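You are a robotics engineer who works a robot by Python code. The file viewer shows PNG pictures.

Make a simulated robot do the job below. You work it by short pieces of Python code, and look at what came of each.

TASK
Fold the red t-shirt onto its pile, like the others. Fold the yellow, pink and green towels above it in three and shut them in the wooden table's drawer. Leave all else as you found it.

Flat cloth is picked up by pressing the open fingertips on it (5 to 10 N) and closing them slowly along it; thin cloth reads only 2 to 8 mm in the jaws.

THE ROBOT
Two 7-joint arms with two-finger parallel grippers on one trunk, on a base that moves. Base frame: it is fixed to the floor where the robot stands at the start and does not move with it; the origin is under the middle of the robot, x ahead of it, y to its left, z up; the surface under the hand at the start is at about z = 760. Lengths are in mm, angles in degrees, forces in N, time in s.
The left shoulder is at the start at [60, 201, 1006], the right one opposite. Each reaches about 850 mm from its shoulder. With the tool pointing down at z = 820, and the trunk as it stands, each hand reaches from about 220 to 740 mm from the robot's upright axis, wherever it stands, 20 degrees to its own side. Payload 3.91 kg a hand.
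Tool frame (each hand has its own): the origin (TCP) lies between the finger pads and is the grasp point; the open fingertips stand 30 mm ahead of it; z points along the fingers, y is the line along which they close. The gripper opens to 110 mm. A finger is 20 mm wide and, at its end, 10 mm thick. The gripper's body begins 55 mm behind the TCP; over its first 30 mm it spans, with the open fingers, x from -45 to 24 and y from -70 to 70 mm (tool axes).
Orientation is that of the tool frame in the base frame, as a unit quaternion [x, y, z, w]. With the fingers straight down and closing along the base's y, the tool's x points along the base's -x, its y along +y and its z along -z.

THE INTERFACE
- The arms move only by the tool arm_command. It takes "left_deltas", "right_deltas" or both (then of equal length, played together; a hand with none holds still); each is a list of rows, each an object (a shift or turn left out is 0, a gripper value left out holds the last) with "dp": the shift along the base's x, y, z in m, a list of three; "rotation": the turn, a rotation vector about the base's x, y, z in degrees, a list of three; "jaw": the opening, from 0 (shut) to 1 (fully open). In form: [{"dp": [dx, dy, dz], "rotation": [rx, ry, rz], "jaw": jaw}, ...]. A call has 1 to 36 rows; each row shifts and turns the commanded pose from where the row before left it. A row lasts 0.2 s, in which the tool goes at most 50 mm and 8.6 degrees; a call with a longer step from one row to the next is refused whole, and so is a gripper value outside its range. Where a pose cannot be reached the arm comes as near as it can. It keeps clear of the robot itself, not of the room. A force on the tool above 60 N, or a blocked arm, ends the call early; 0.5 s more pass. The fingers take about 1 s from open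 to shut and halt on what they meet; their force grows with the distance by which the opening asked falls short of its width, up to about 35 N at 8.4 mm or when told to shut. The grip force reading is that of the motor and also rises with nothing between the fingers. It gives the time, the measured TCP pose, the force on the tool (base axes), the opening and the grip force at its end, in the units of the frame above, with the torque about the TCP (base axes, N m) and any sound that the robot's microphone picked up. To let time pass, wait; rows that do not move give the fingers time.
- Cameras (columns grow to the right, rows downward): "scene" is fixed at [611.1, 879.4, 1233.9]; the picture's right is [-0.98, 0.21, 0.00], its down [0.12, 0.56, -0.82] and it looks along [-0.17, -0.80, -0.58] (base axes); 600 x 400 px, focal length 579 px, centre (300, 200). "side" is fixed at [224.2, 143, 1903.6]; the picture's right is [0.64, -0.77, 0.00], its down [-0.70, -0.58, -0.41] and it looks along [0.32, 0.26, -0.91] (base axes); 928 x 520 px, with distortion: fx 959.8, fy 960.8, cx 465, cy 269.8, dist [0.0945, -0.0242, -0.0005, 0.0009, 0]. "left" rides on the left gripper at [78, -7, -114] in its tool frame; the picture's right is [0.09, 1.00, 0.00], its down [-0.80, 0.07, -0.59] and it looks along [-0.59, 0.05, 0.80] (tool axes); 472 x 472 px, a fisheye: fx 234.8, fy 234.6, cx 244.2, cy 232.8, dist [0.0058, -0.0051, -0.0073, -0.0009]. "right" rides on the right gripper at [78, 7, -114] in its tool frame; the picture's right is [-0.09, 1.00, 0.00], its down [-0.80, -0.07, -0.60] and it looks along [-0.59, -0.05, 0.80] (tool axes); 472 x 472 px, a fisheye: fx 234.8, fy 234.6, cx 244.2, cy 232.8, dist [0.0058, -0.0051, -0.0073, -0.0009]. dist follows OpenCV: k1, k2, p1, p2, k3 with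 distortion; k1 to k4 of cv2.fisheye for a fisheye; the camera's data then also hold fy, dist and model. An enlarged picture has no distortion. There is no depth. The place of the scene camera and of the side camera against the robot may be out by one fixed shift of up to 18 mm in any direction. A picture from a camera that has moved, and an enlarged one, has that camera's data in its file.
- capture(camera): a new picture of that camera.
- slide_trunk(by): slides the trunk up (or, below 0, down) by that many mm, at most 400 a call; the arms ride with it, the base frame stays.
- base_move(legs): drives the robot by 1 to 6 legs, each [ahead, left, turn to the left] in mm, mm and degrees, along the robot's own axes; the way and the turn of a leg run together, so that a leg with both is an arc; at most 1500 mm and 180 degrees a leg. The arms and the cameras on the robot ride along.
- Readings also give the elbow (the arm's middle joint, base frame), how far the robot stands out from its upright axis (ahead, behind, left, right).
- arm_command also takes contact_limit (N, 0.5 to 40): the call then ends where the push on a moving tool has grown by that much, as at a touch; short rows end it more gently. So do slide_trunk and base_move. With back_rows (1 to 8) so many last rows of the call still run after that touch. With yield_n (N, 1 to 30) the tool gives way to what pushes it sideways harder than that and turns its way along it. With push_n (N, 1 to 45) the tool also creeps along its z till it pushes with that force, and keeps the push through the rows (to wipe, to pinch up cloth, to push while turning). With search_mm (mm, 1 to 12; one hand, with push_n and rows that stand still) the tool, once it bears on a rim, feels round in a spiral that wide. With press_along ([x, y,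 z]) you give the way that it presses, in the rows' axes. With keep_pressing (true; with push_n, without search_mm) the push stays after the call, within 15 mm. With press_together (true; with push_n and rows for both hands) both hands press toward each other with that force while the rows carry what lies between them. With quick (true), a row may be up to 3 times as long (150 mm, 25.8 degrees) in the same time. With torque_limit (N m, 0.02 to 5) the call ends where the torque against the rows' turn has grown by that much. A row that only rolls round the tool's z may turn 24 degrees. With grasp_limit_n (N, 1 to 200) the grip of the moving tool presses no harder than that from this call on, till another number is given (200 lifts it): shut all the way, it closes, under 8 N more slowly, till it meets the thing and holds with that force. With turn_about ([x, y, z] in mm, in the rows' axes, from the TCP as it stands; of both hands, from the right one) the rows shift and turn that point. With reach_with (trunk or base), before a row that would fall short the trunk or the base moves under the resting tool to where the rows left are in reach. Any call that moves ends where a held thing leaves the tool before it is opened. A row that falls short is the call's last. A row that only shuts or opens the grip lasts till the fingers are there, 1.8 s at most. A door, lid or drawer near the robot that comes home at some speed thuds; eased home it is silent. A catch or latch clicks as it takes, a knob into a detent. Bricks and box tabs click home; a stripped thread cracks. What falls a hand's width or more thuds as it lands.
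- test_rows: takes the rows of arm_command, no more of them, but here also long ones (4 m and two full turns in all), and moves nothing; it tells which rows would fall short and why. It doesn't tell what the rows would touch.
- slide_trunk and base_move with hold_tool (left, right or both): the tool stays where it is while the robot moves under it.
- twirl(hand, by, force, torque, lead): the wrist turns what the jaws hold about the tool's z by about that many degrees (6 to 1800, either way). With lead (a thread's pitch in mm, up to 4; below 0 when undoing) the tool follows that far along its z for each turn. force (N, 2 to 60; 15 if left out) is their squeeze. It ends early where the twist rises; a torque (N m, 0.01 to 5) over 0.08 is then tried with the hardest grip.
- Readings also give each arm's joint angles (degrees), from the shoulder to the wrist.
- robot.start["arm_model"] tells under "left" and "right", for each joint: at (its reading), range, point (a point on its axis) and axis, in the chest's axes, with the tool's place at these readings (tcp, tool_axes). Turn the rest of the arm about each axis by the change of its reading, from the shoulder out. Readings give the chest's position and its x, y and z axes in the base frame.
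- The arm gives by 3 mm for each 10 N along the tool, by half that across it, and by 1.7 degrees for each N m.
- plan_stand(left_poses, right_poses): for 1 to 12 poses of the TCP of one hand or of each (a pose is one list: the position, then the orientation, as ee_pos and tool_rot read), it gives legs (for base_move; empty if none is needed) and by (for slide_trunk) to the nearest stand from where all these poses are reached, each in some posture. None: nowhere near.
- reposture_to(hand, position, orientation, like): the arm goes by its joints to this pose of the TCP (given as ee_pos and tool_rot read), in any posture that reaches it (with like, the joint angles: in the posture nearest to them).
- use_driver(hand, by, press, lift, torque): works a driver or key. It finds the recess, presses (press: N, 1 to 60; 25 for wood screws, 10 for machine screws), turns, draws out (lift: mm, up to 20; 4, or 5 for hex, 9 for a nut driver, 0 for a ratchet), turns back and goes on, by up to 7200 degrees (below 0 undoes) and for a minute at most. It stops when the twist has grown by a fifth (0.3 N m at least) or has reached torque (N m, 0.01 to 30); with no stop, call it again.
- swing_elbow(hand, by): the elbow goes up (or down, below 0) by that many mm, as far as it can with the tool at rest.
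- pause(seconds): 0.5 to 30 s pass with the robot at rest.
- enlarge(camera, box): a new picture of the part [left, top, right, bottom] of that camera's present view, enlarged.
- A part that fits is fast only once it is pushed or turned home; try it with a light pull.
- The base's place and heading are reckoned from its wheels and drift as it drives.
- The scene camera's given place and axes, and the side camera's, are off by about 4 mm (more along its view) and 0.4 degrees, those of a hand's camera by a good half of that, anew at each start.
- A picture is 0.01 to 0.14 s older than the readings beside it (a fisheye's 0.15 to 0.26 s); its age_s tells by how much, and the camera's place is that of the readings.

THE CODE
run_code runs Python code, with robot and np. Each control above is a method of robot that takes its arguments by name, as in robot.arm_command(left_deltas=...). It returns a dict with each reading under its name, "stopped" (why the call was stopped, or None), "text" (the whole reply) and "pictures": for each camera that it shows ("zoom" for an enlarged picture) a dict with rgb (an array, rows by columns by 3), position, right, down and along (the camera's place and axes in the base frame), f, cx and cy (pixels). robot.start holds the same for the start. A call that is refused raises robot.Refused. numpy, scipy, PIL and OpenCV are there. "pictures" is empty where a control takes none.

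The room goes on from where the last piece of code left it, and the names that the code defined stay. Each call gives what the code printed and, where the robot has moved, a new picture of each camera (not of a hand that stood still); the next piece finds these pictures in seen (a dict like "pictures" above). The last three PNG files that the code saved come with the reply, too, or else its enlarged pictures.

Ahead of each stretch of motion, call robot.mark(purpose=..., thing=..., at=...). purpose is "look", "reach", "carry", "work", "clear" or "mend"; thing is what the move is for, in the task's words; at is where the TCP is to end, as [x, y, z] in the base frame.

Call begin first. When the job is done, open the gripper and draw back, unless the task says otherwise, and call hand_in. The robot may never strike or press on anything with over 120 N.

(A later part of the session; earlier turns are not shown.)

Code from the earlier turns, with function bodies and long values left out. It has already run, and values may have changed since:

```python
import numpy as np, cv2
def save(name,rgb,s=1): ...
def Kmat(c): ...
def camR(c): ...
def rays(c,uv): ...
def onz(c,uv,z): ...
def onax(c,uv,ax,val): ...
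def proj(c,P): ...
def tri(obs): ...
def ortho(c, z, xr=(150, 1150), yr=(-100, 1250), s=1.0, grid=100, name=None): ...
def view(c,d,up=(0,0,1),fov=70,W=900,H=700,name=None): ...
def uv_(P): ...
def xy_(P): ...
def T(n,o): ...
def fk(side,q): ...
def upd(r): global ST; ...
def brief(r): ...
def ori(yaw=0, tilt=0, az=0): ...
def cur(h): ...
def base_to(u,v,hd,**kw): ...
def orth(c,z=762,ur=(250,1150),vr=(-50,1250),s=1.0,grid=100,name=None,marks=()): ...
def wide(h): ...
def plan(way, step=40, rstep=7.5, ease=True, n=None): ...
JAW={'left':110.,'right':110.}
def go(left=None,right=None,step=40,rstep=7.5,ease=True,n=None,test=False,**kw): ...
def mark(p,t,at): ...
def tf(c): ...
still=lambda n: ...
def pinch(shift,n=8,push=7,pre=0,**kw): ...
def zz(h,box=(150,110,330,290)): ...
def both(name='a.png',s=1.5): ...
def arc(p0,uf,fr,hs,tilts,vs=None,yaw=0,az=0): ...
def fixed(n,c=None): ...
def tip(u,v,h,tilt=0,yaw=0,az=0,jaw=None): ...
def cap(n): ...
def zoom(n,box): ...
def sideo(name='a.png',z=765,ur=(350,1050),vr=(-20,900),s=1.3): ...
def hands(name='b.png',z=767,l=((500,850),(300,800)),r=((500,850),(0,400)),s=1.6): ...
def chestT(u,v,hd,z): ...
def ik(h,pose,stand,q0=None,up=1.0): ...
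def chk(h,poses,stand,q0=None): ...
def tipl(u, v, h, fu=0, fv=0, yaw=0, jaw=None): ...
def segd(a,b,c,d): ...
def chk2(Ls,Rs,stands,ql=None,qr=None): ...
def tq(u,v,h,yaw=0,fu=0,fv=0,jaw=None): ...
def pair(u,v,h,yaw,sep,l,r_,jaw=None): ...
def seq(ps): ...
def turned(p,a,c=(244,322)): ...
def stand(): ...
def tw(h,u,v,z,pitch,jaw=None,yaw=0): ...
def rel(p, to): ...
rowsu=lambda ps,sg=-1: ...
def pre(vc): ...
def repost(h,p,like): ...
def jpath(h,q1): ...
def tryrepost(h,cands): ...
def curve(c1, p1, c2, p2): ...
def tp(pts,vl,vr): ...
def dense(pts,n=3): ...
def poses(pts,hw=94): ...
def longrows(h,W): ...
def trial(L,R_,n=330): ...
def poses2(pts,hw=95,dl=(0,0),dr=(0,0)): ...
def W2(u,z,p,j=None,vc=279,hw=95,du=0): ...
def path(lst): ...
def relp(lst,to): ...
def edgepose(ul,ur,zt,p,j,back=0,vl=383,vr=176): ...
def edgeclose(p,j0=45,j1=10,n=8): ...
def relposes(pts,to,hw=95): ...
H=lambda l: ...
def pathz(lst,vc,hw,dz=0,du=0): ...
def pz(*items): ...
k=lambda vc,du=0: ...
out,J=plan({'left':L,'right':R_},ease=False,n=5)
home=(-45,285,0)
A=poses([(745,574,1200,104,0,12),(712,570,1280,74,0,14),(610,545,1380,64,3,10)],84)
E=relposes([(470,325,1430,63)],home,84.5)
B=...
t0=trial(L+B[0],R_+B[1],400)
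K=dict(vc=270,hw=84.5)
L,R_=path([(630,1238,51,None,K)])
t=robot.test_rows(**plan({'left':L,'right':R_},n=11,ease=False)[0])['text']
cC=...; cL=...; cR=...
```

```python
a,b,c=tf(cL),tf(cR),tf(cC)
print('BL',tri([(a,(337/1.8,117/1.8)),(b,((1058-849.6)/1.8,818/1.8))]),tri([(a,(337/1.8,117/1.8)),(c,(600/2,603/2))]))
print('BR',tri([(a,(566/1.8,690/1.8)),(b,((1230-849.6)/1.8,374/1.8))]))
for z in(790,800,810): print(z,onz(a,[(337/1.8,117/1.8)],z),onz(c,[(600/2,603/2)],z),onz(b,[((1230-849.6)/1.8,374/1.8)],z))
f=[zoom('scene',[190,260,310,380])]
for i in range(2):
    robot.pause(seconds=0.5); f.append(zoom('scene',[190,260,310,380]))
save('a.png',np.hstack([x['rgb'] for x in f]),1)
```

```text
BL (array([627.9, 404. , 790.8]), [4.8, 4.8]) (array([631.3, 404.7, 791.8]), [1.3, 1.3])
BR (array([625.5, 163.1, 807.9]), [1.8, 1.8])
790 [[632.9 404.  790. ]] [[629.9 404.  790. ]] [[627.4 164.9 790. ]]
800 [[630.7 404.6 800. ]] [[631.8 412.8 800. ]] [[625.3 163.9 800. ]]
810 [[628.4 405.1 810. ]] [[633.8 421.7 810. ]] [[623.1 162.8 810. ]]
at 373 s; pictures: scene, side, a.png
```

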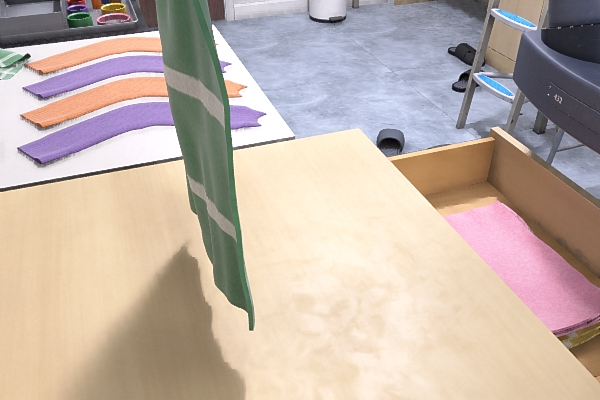

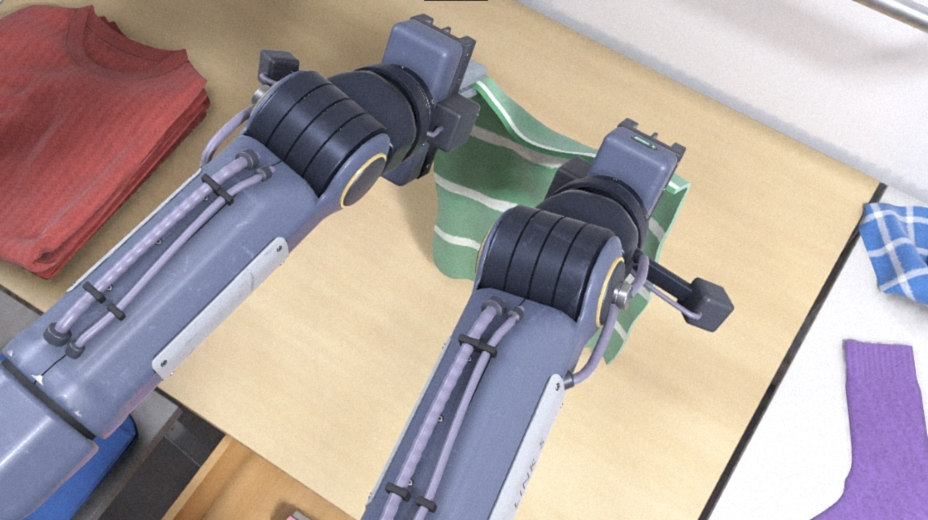

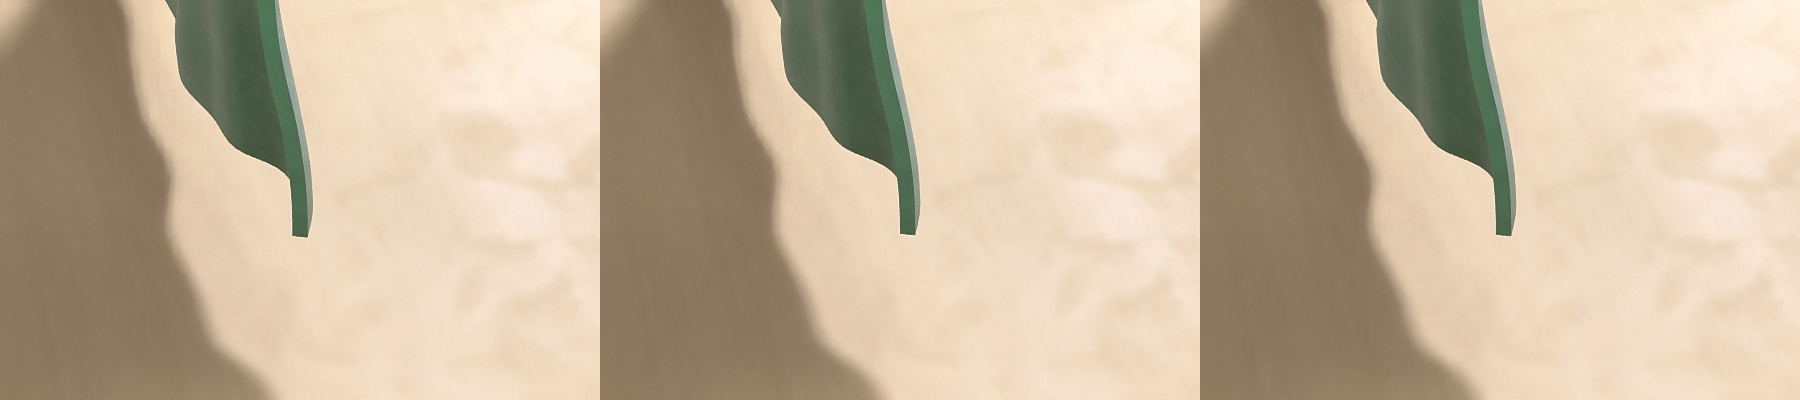

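```python
K=dict(vc=269,hw=84.5)
L,R_=path([(625,1215,51,None,K),(617,1202,51,None,K),(595,1189,50,None,K),(530,1120,42,None,K),(430,1019,28,None,K)])
t=robot.test_rows(**plan({'left':L,'right':R_},step=20)[0])['text']; print(t)
mark('work','green towel',L[-1][0])
r=go(L[:1],R_[:1],n=5,ease=False)
r=go(L[1:],R_[1:],step=20)
hands('b.png',z=764,l=((280,720),(100,460)),r=((280,720),(100,460)),s=1.8)
save('c.png',orth(cap('scene'),z=764,ur=(280,720),vr=(100,460),s=1.8,grid=50),1)
```

```text
every row is in reach
t 374.5 stopped None
  left uv [ 601.8  354.3 1233.3] F [ 1.8 -1.6 -0.2] w 2.8 gf 34.7 elb [ 131.6  392.8 1386. ] q [-59.  42. -58.  72.   6.  36. -78.]
  right uv [ 602.   184.9 1234. ] F [ 0.1  0.1 -0.2] w 3.8 gf 8.4 elb [ 131.7  142.8 1397. ] q [-53.  36. -50.  74.  -4.  33. -76.]
  base uv [-47.9 290. ] hd -0.1 chest z 1084.5
  | left joints allow a turn about the tool's z of: [120.0, -280.0] / right joints allow a turn about the tool's z of: [290.0, -120.0]
t 377.9 stopped None
  left uv [ 415.1  353.1 1046.2] F [ 1.8 -1.1  0.5] w 2.8 gf 35.0 elb [  64.4  396.1 1406. ] q [-76.  37. -60. 113.   6.  28. -73.]
  right uv [ 414.9  184.4 1046.1] F [ 0.  -0.1 -0.4] w 3.8 gf 8.5 elb [  73.9  131.9 1415. ] q [-69.  29. -56. 115.  -7.  26. -68.]
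  base uv [-47.9 290. ] hd -0.1 chest z 1084.8
  | left joints allow a turn about the tool's z of: [140.0, -190.0] / right joints allow a turn about the tool's z of: [170.0, -140.0]
at 378 s; pictures: scene, right, left, side, b.png, c.png
```

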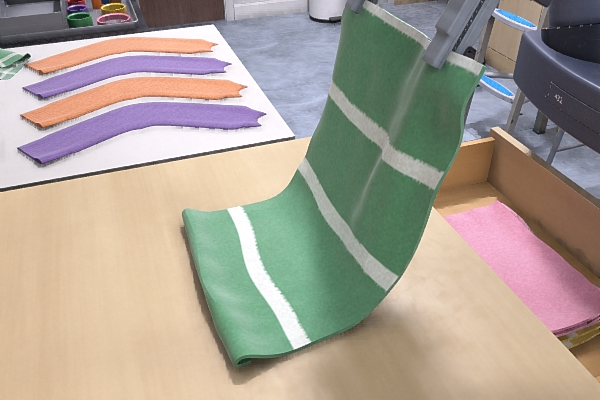

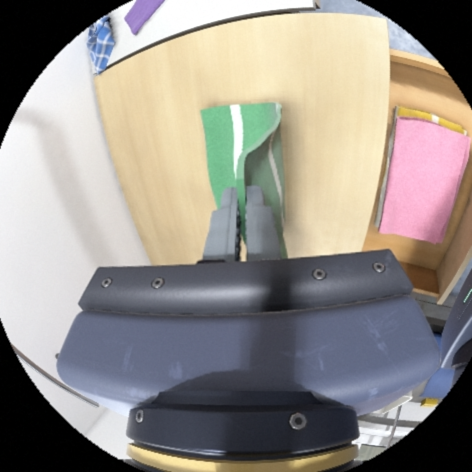

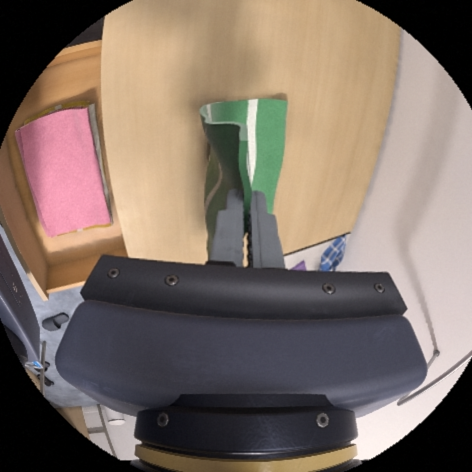

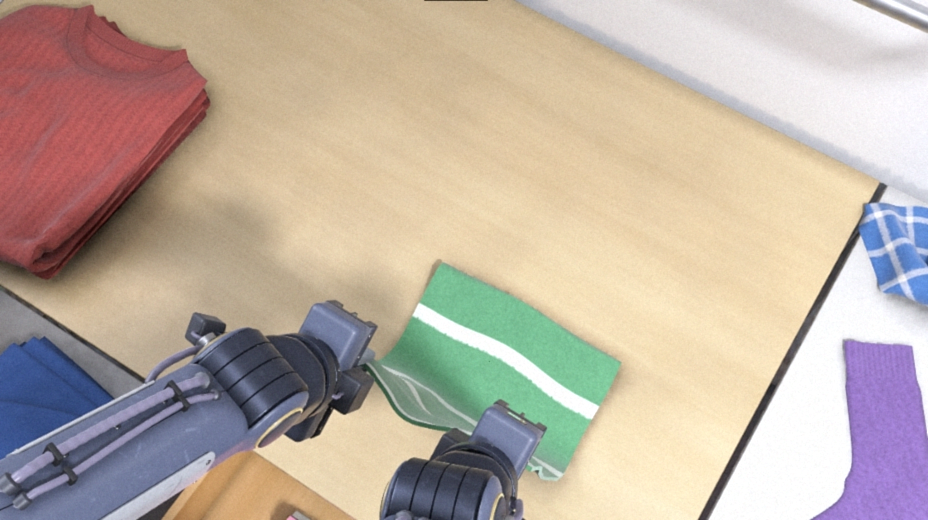

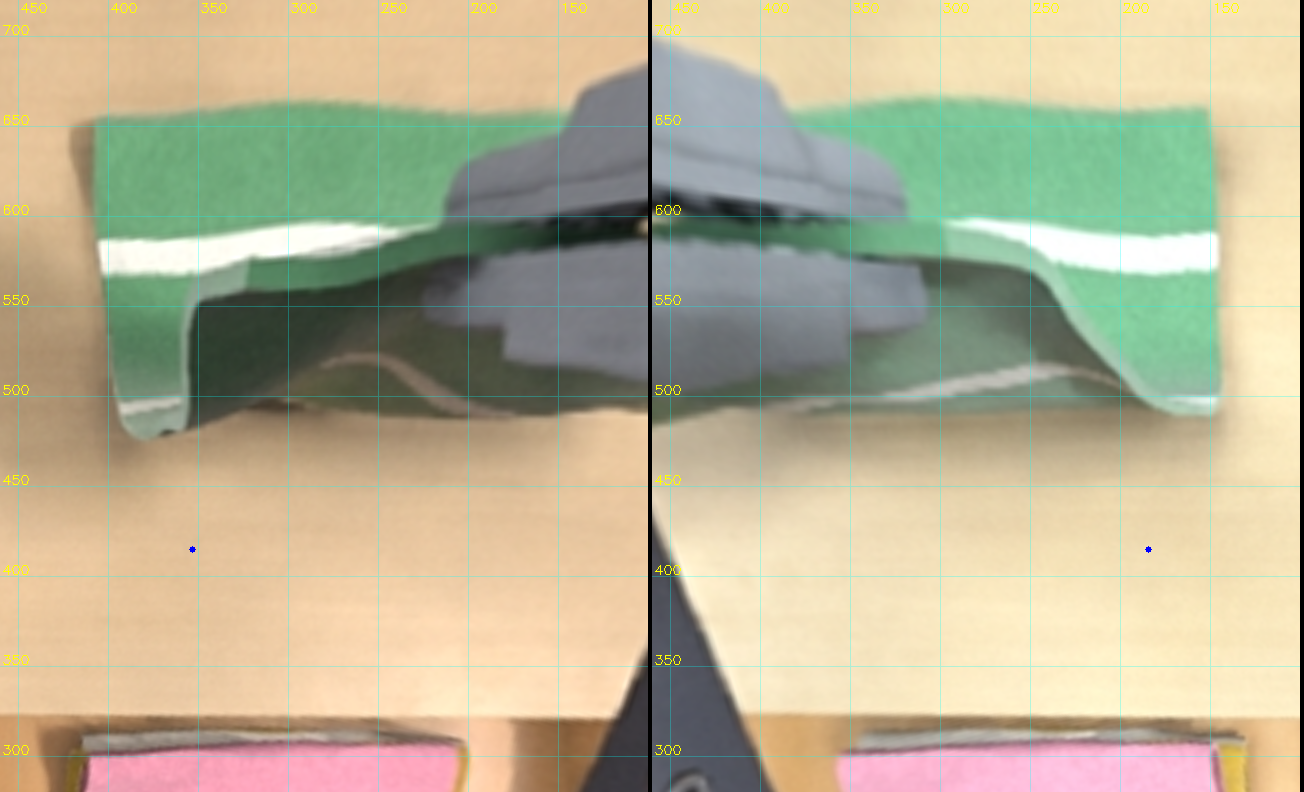

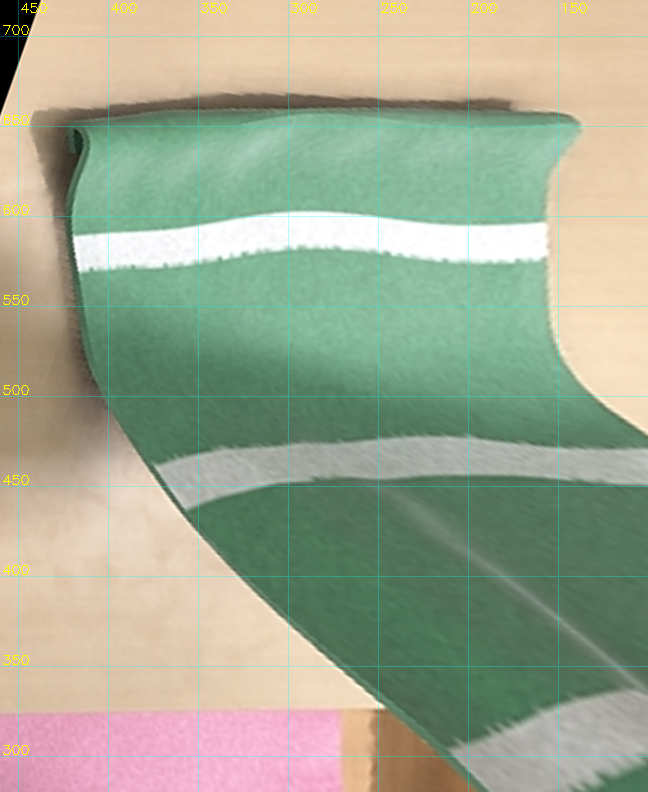

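```python
z1=zoom('scene',[190,290,340,390]); save('a.png',z1['rgb'],2)
z2=zoom('scene',[160,180,280,260]); save('b.png',z2['rgb'],1.5)
c=tf(z1); print(onz(c,[(0,300),(300,300),(599,300)],764))
```

```text
[[693.6 404.4 764. ]
 [622.7 429.4 764. ]
 [552.1 454.3 764. ]]
at 379 s; pictures: a.png, b.png
```

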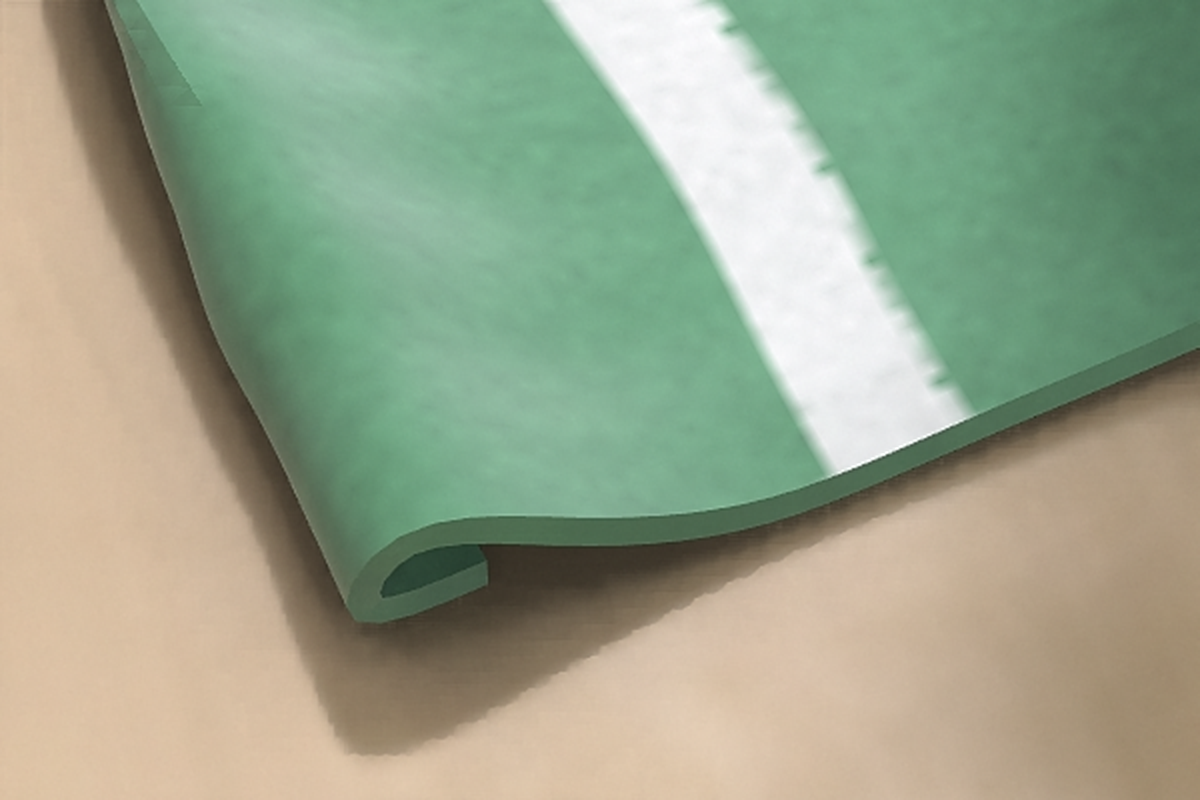

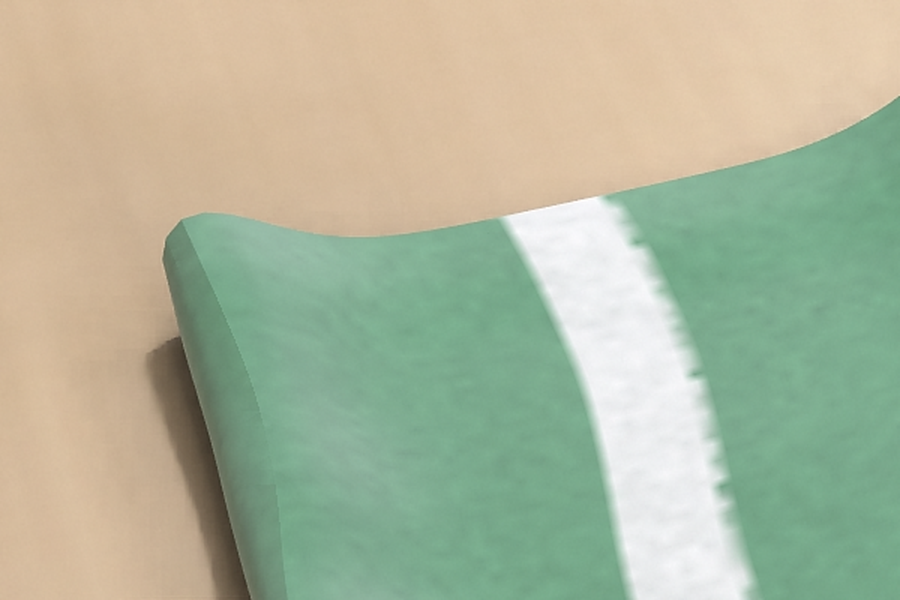

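```python
L,R_=path([(372,1008,22,None,K)])
mark('mend','green towel',L[-1][0])
r=go(L,R_,step=12)
z1=zoom('scene',[170,170,480,400]); save('a.png',z1['rgb'],2)
save('c.png',orth(cap('scene'),z=764,ur=(280,720),vr=(100,460),s=1.8,grid=50),1)
```

```text
t 380.7 stopped None
  left uv [ 361.5  353.9 1035.8] F [ 1.4 -0.9  0.3] w 2.8 gf 35.3 elb [  39.4  413.3 1412. ] q [-82.  34. -62. 118.   4.  32. -70.]
  right uv [ 361.7  184.6 1035.5] F [-0.1  0.2 -0.3] w 3.8 gf 8.0 elb [  48.1  119.  1420. ] q [-77.  26. -60. 121.  -7.  31. -66.]
  base uv [-47.9 290. ] hd -0.1 chest z 1084.4
  | left joints allow a turn about the tool's z of: [140.0, -210.0] / right joints allow a turn about the tool's z of: [190.0, -130.0]
at 381 s; pictures: scene, right, left, side, a.png, c.png
```

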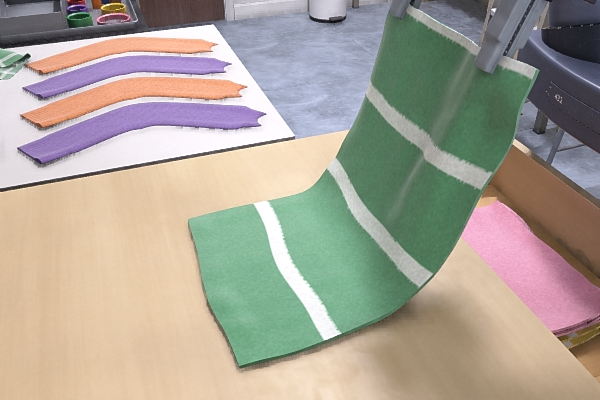

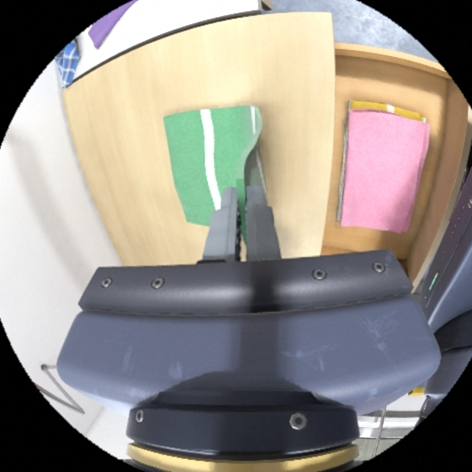

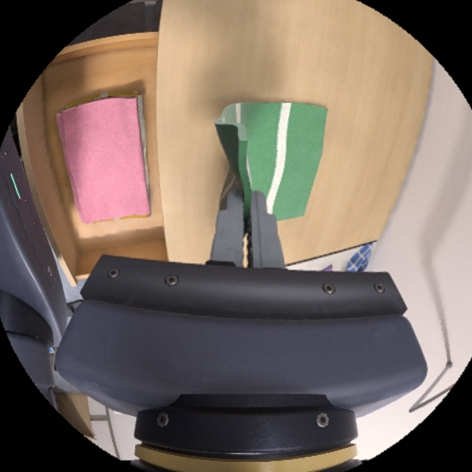

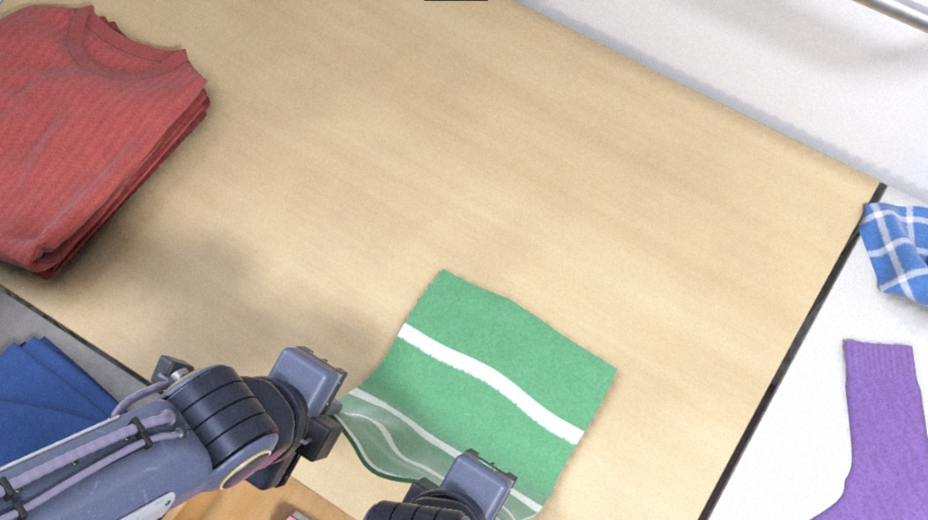

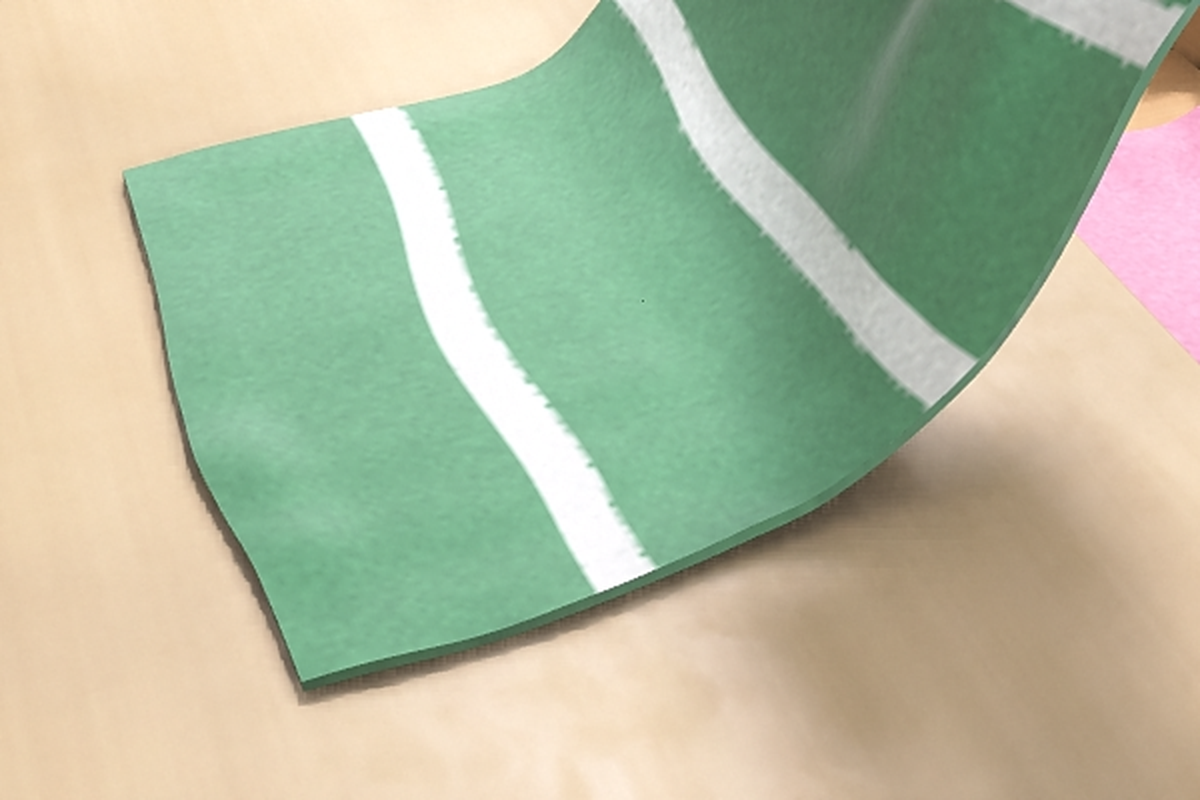

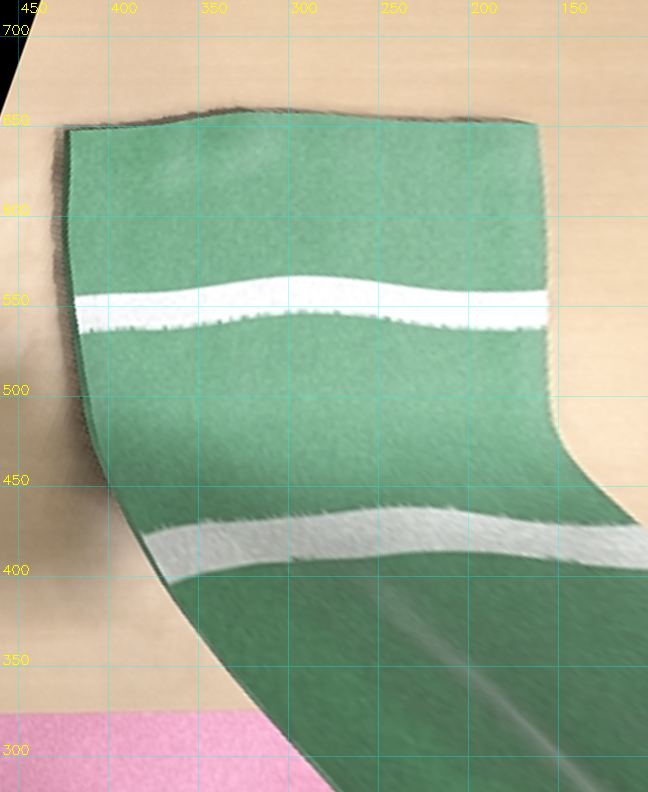

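```python
L,R_=path([(335,1007,18,None,K)])
mark('work','green towel',L[-1][0])
r=go(L,R_,step=10)
hands('b.png',z=764,l=((280,720),(100,460)),r=((280,720),(100,460)),s=1.8)
```

```text
t 382.5 stopped None
  left uv [ 324.9  353.  1035.4] F [ 1.4 -0.7  0.1] w 2.8 gf 34.6 elb [  19.5  423.8 1416. ] q [-88.  32. -65. 122.   5.  36. -68.]
  right uv [ 325.8  184.8 1035.5] F [ 0.   0.  -0.2] w 3.6 gf 8.4 elb [  29.6  100.1 1422. ] q [-83.  22. -63. 125.  -9.  36. -63.]
  base uv [-47.9 290. ] hd -0.1 chest z 1084.5
  | left joints allow a turn about the tool's z of: [140.0, -60.0] / right joints allow a turn about the tool's z of: [110.0, -130.0]
at 383 s; pictures: scene, right, left, side, b.png
```

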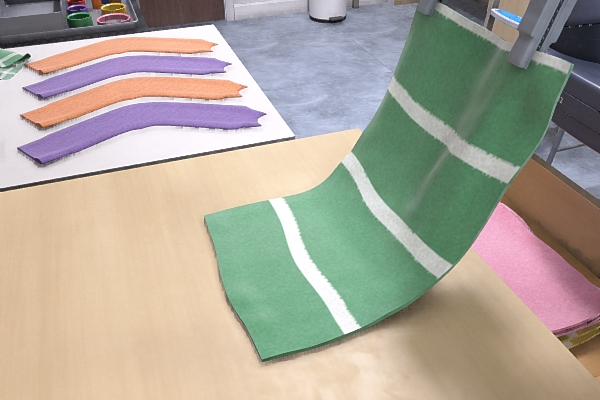

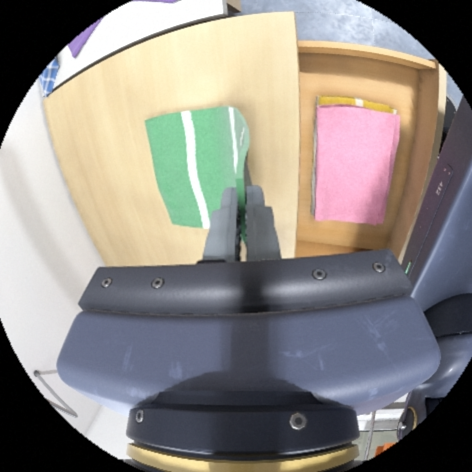

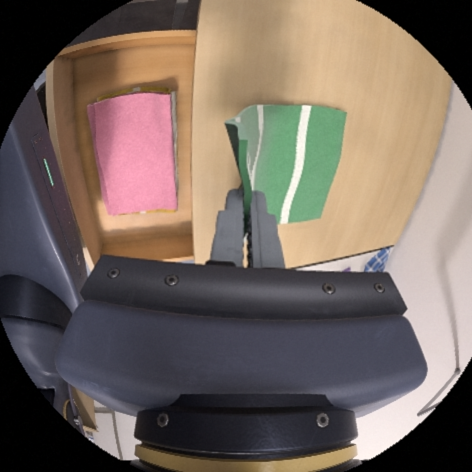

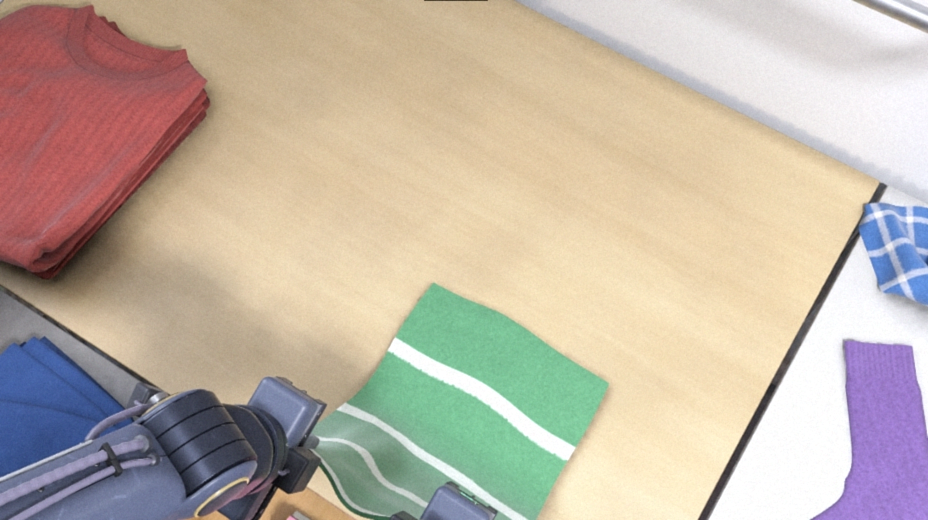

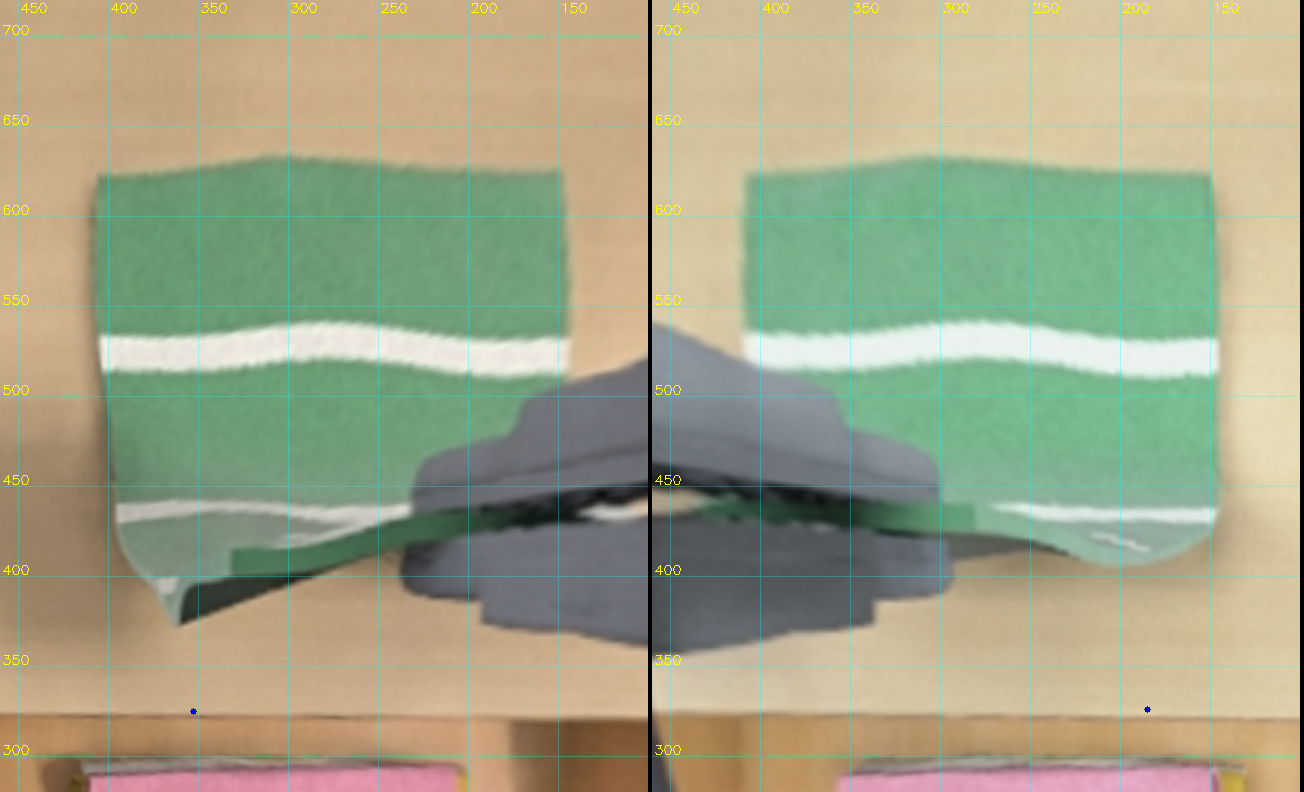

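```python
K=dict(vc=266,hw=84.5)
L,R_=path([(319,1006,16,None,dict(vc=268,hw=84.5)),(303,950,8,None,K),(293,892,0,None,K),(296,872,-10,None,K),(340,830,-27,None,K),(383,792,-41,None,K)])
t=robot.test_rows(**plan({'left':L,'right':R_},step=22)[0])['text']; print(t)
if 'every row' in t:
    mark('work','green towel',L[-1][0])
    r=go(L,R_,step=22)
    hands('a.png',z=766,l=((250,600),(200,500)),r=((250,600),(60,360)),s=2.2)
    cC=zoom('scene',[180,130,560,400]); save('b.png',cC['rgb'],2)
    save('c.png',orth(cap('scene'),z=764,ur=(260,680),vr=(100,460),s=2,grid=50),1)
```

```text
every row is in reach
t 386.8 stopped None
  left uv [403.2 351.  814.4] F [-1.3  1.5  0.2] w 2.8 gf 34.8 elb [ 313.6  374.1 1189. ] q [-26.  80. -31.  64.  20.  86. -86.]
  right uv [401.7 181.2 814.6] F [-0.4  0.1  0.1] w 3.6 gf 8.2 elb [ 321.9  165.5 1201. ] q [-20.  76. -27.  68.  12.  83. -87.]
  base uv [-48.  290.1] hd -0.1 chest z 1084.0
  | left joints allow a turn about the tool's z of: [120.0, -280.0] / right joints allow a turn about the tool's z of: [150.0, -120.0]
at 387 s; pictures: scene, right, left, side, a.png, b.png, c.png
```

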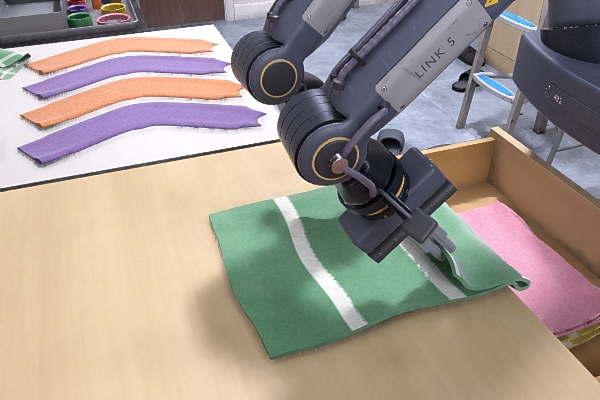

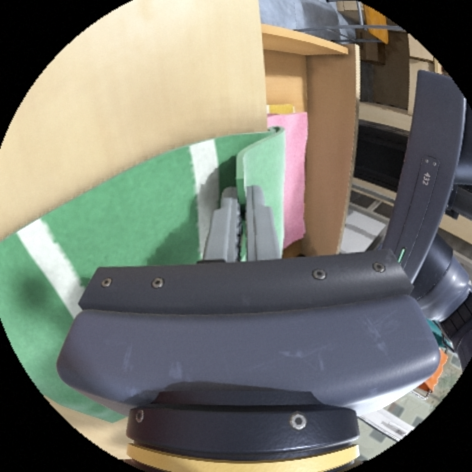

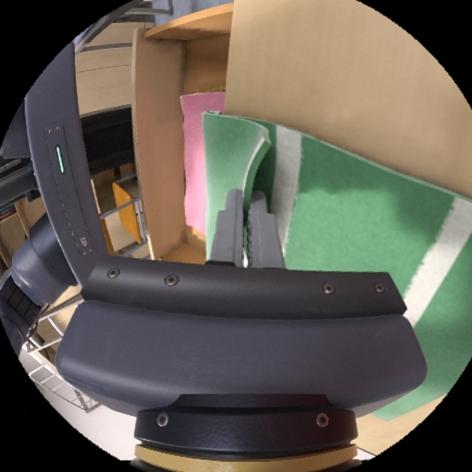

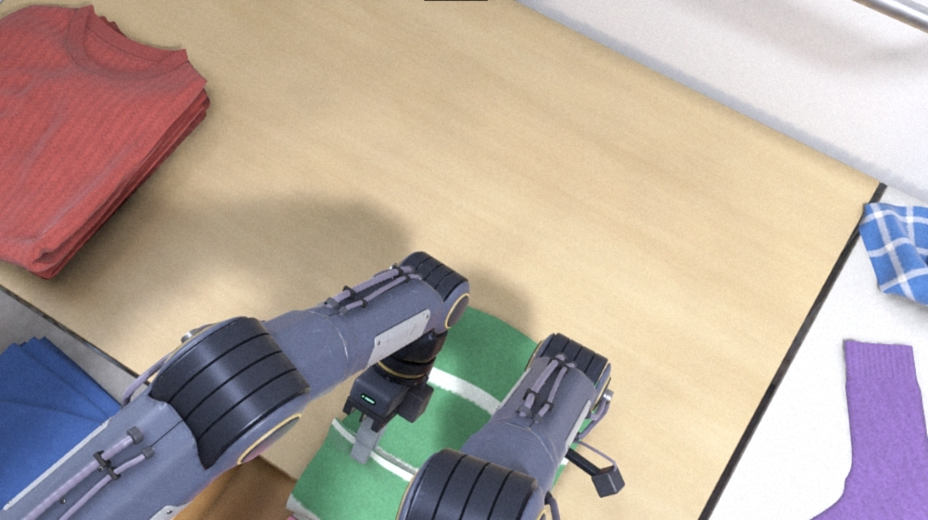

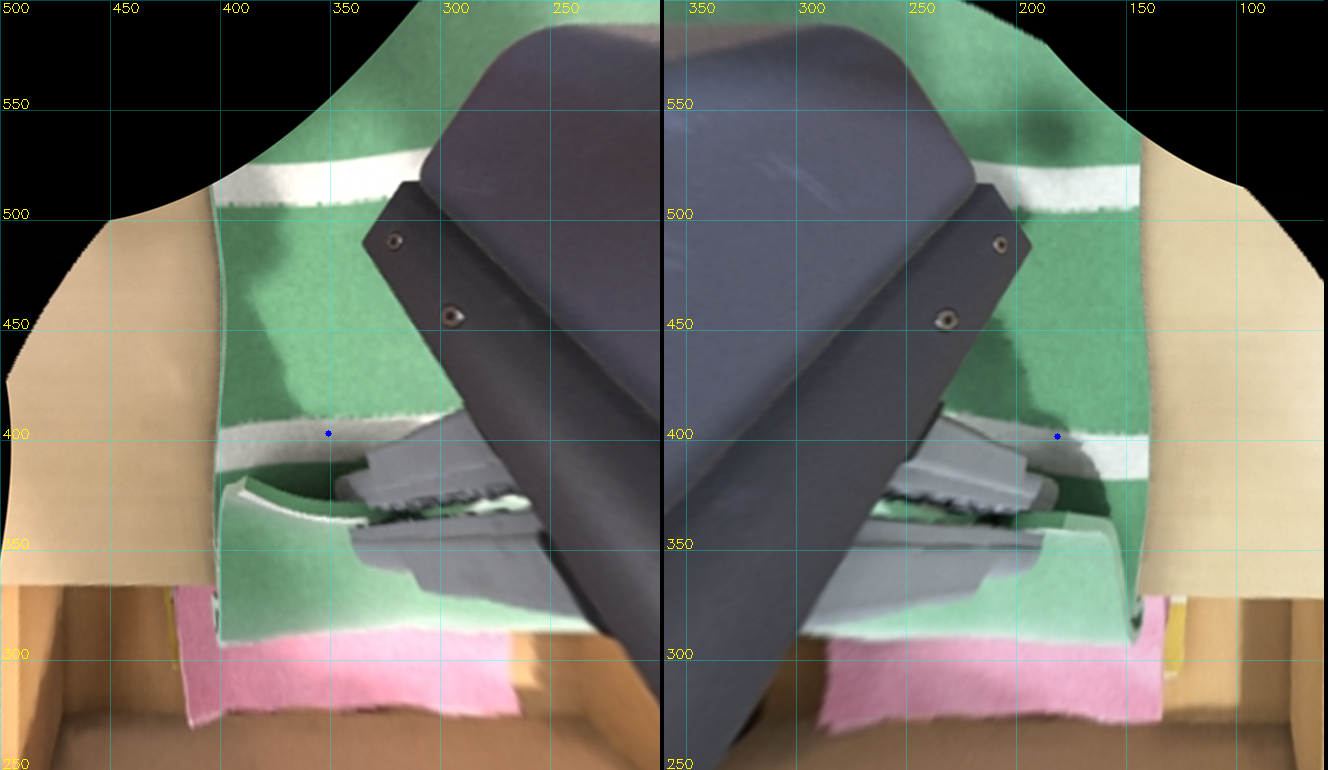

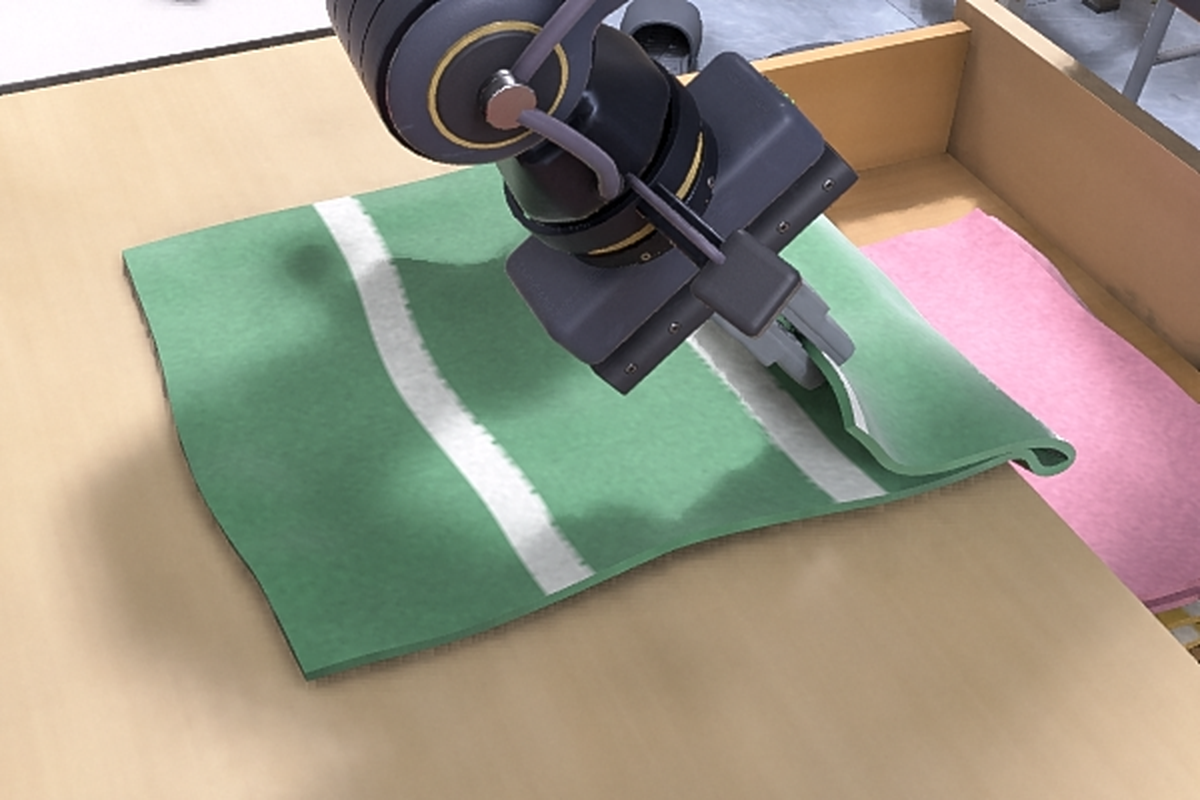

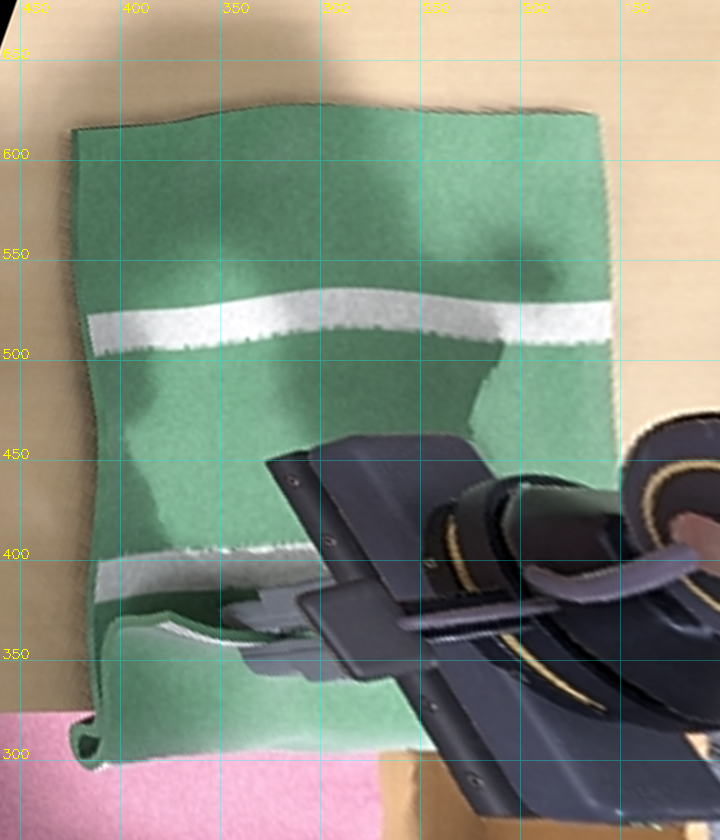

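```python
K=dict(vc=264,hw=85)
mark('work','green towel',W2(420,779,-43,**K)[0][0])
r=go(*path([(420,779,-43,0,K)]),step=12)
L,R_=path([(423,781,-42,20,K),(448,780,-36,20,K),(490,783,-28,24,K),(560,797,-14,36,dict(vc=272,hw=89)),(602,788,-5,38,dict(vc=277,hw=91))])
mark('clear','green towel',L[2][0])
out,J=plan({'left':L[:1],'right':R_[:1]},n=3,ease=False)
for q in out: out[q]+=still(1)
r=brief(robot.arm_command(**out)); JAW.update(J)
t=robot.test_rows(**plan({'left':L[1:],'right':R_[1:]},step=24)[0])['text']; print(t)
mark('reach','green towel',L[-1][0])
r=go(L[1:],R_[1:],step=24)
hands('a.png',z=765,l=((250,700),(200,500)),r=((250,700),(60,360)),s=1.8)
cC=zoom('scene',[180,130,560,400]); save('b.png',cC['rgb'],2)
```

```text
t 388.4 stopped None
  left uv [439.7 349.4 800.7] F [-1.3  1.7  0.1] w 2.8 gf 34.7 elb [ 330.1  385.1 1142. ] q [-21.  87. -30.  48.  20.  95. -84.]
  right uv [441.1 178.9 800.9] F [-0.1 -0.3  0.3] w 3.6 gf 8.1 elb [ 338.9  156.3 1151. ] q [-15.  83. -26.  51.  12.  94. -86.]
  base uv [-47.9 290. ] hd -0.1 chest z 1083.9
  | left joints allow a turn about the tool's z of: [100.0, -270.0] / right joints allow a turn about the tool's z of: [280.0, -100.0]
t 389.4 stopped None
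  left uv [444.1 348.3 803.4] F [-1.3  1.6  0.1] w 19.8 gf 0.0 elb [ 330.1  385.1 1141. ] q [-21.  87. -30.  47.  20.  96. -83.]
  right uv [443.1 179.1 803.5] F [ 0.1 -0.1 -0.1] w 20.0 gf 0.0 elb [ 337.1  157.5 1156. ] q [-16.  82. -26.  52.  12.  92. -86.]
  base uv [-48.  290.1] hd -0.1 chest z 1083.9
  | left joints allow a turn about the tool's z of: [100.0, -270.0] / right joints allow a turn about the tool's z of: [280.0, -100.0]
every row is in reach
t 391.6 stopped None
  left uv [604.5 368.8 817.8] F [ 0.2 -0.1  0.6] w 35.8 gf 0.0 elb [ 334.1  400.8 1148. ] q [-18.  85. -35.  35.  17.  72. -84.]
  right uv [605.2 186.  817.8] F [-0.1 -0.2  0.1] w 36.0 gf 0.1 elb [ 338.   157.4 1155. ] q [-15.  83. -29.  37.  11.  70. -84.]
  base uv [-48.  290.1] hd -0.1 chest z 1085.5
  | left joints allow a turn about the tool's z of: [90.0, -260.0] / right joints allow a turn about the tool's z of: [270.0, -90.0]
at 392 s; pictures: scene, right, left, side, a.png, b.png
```

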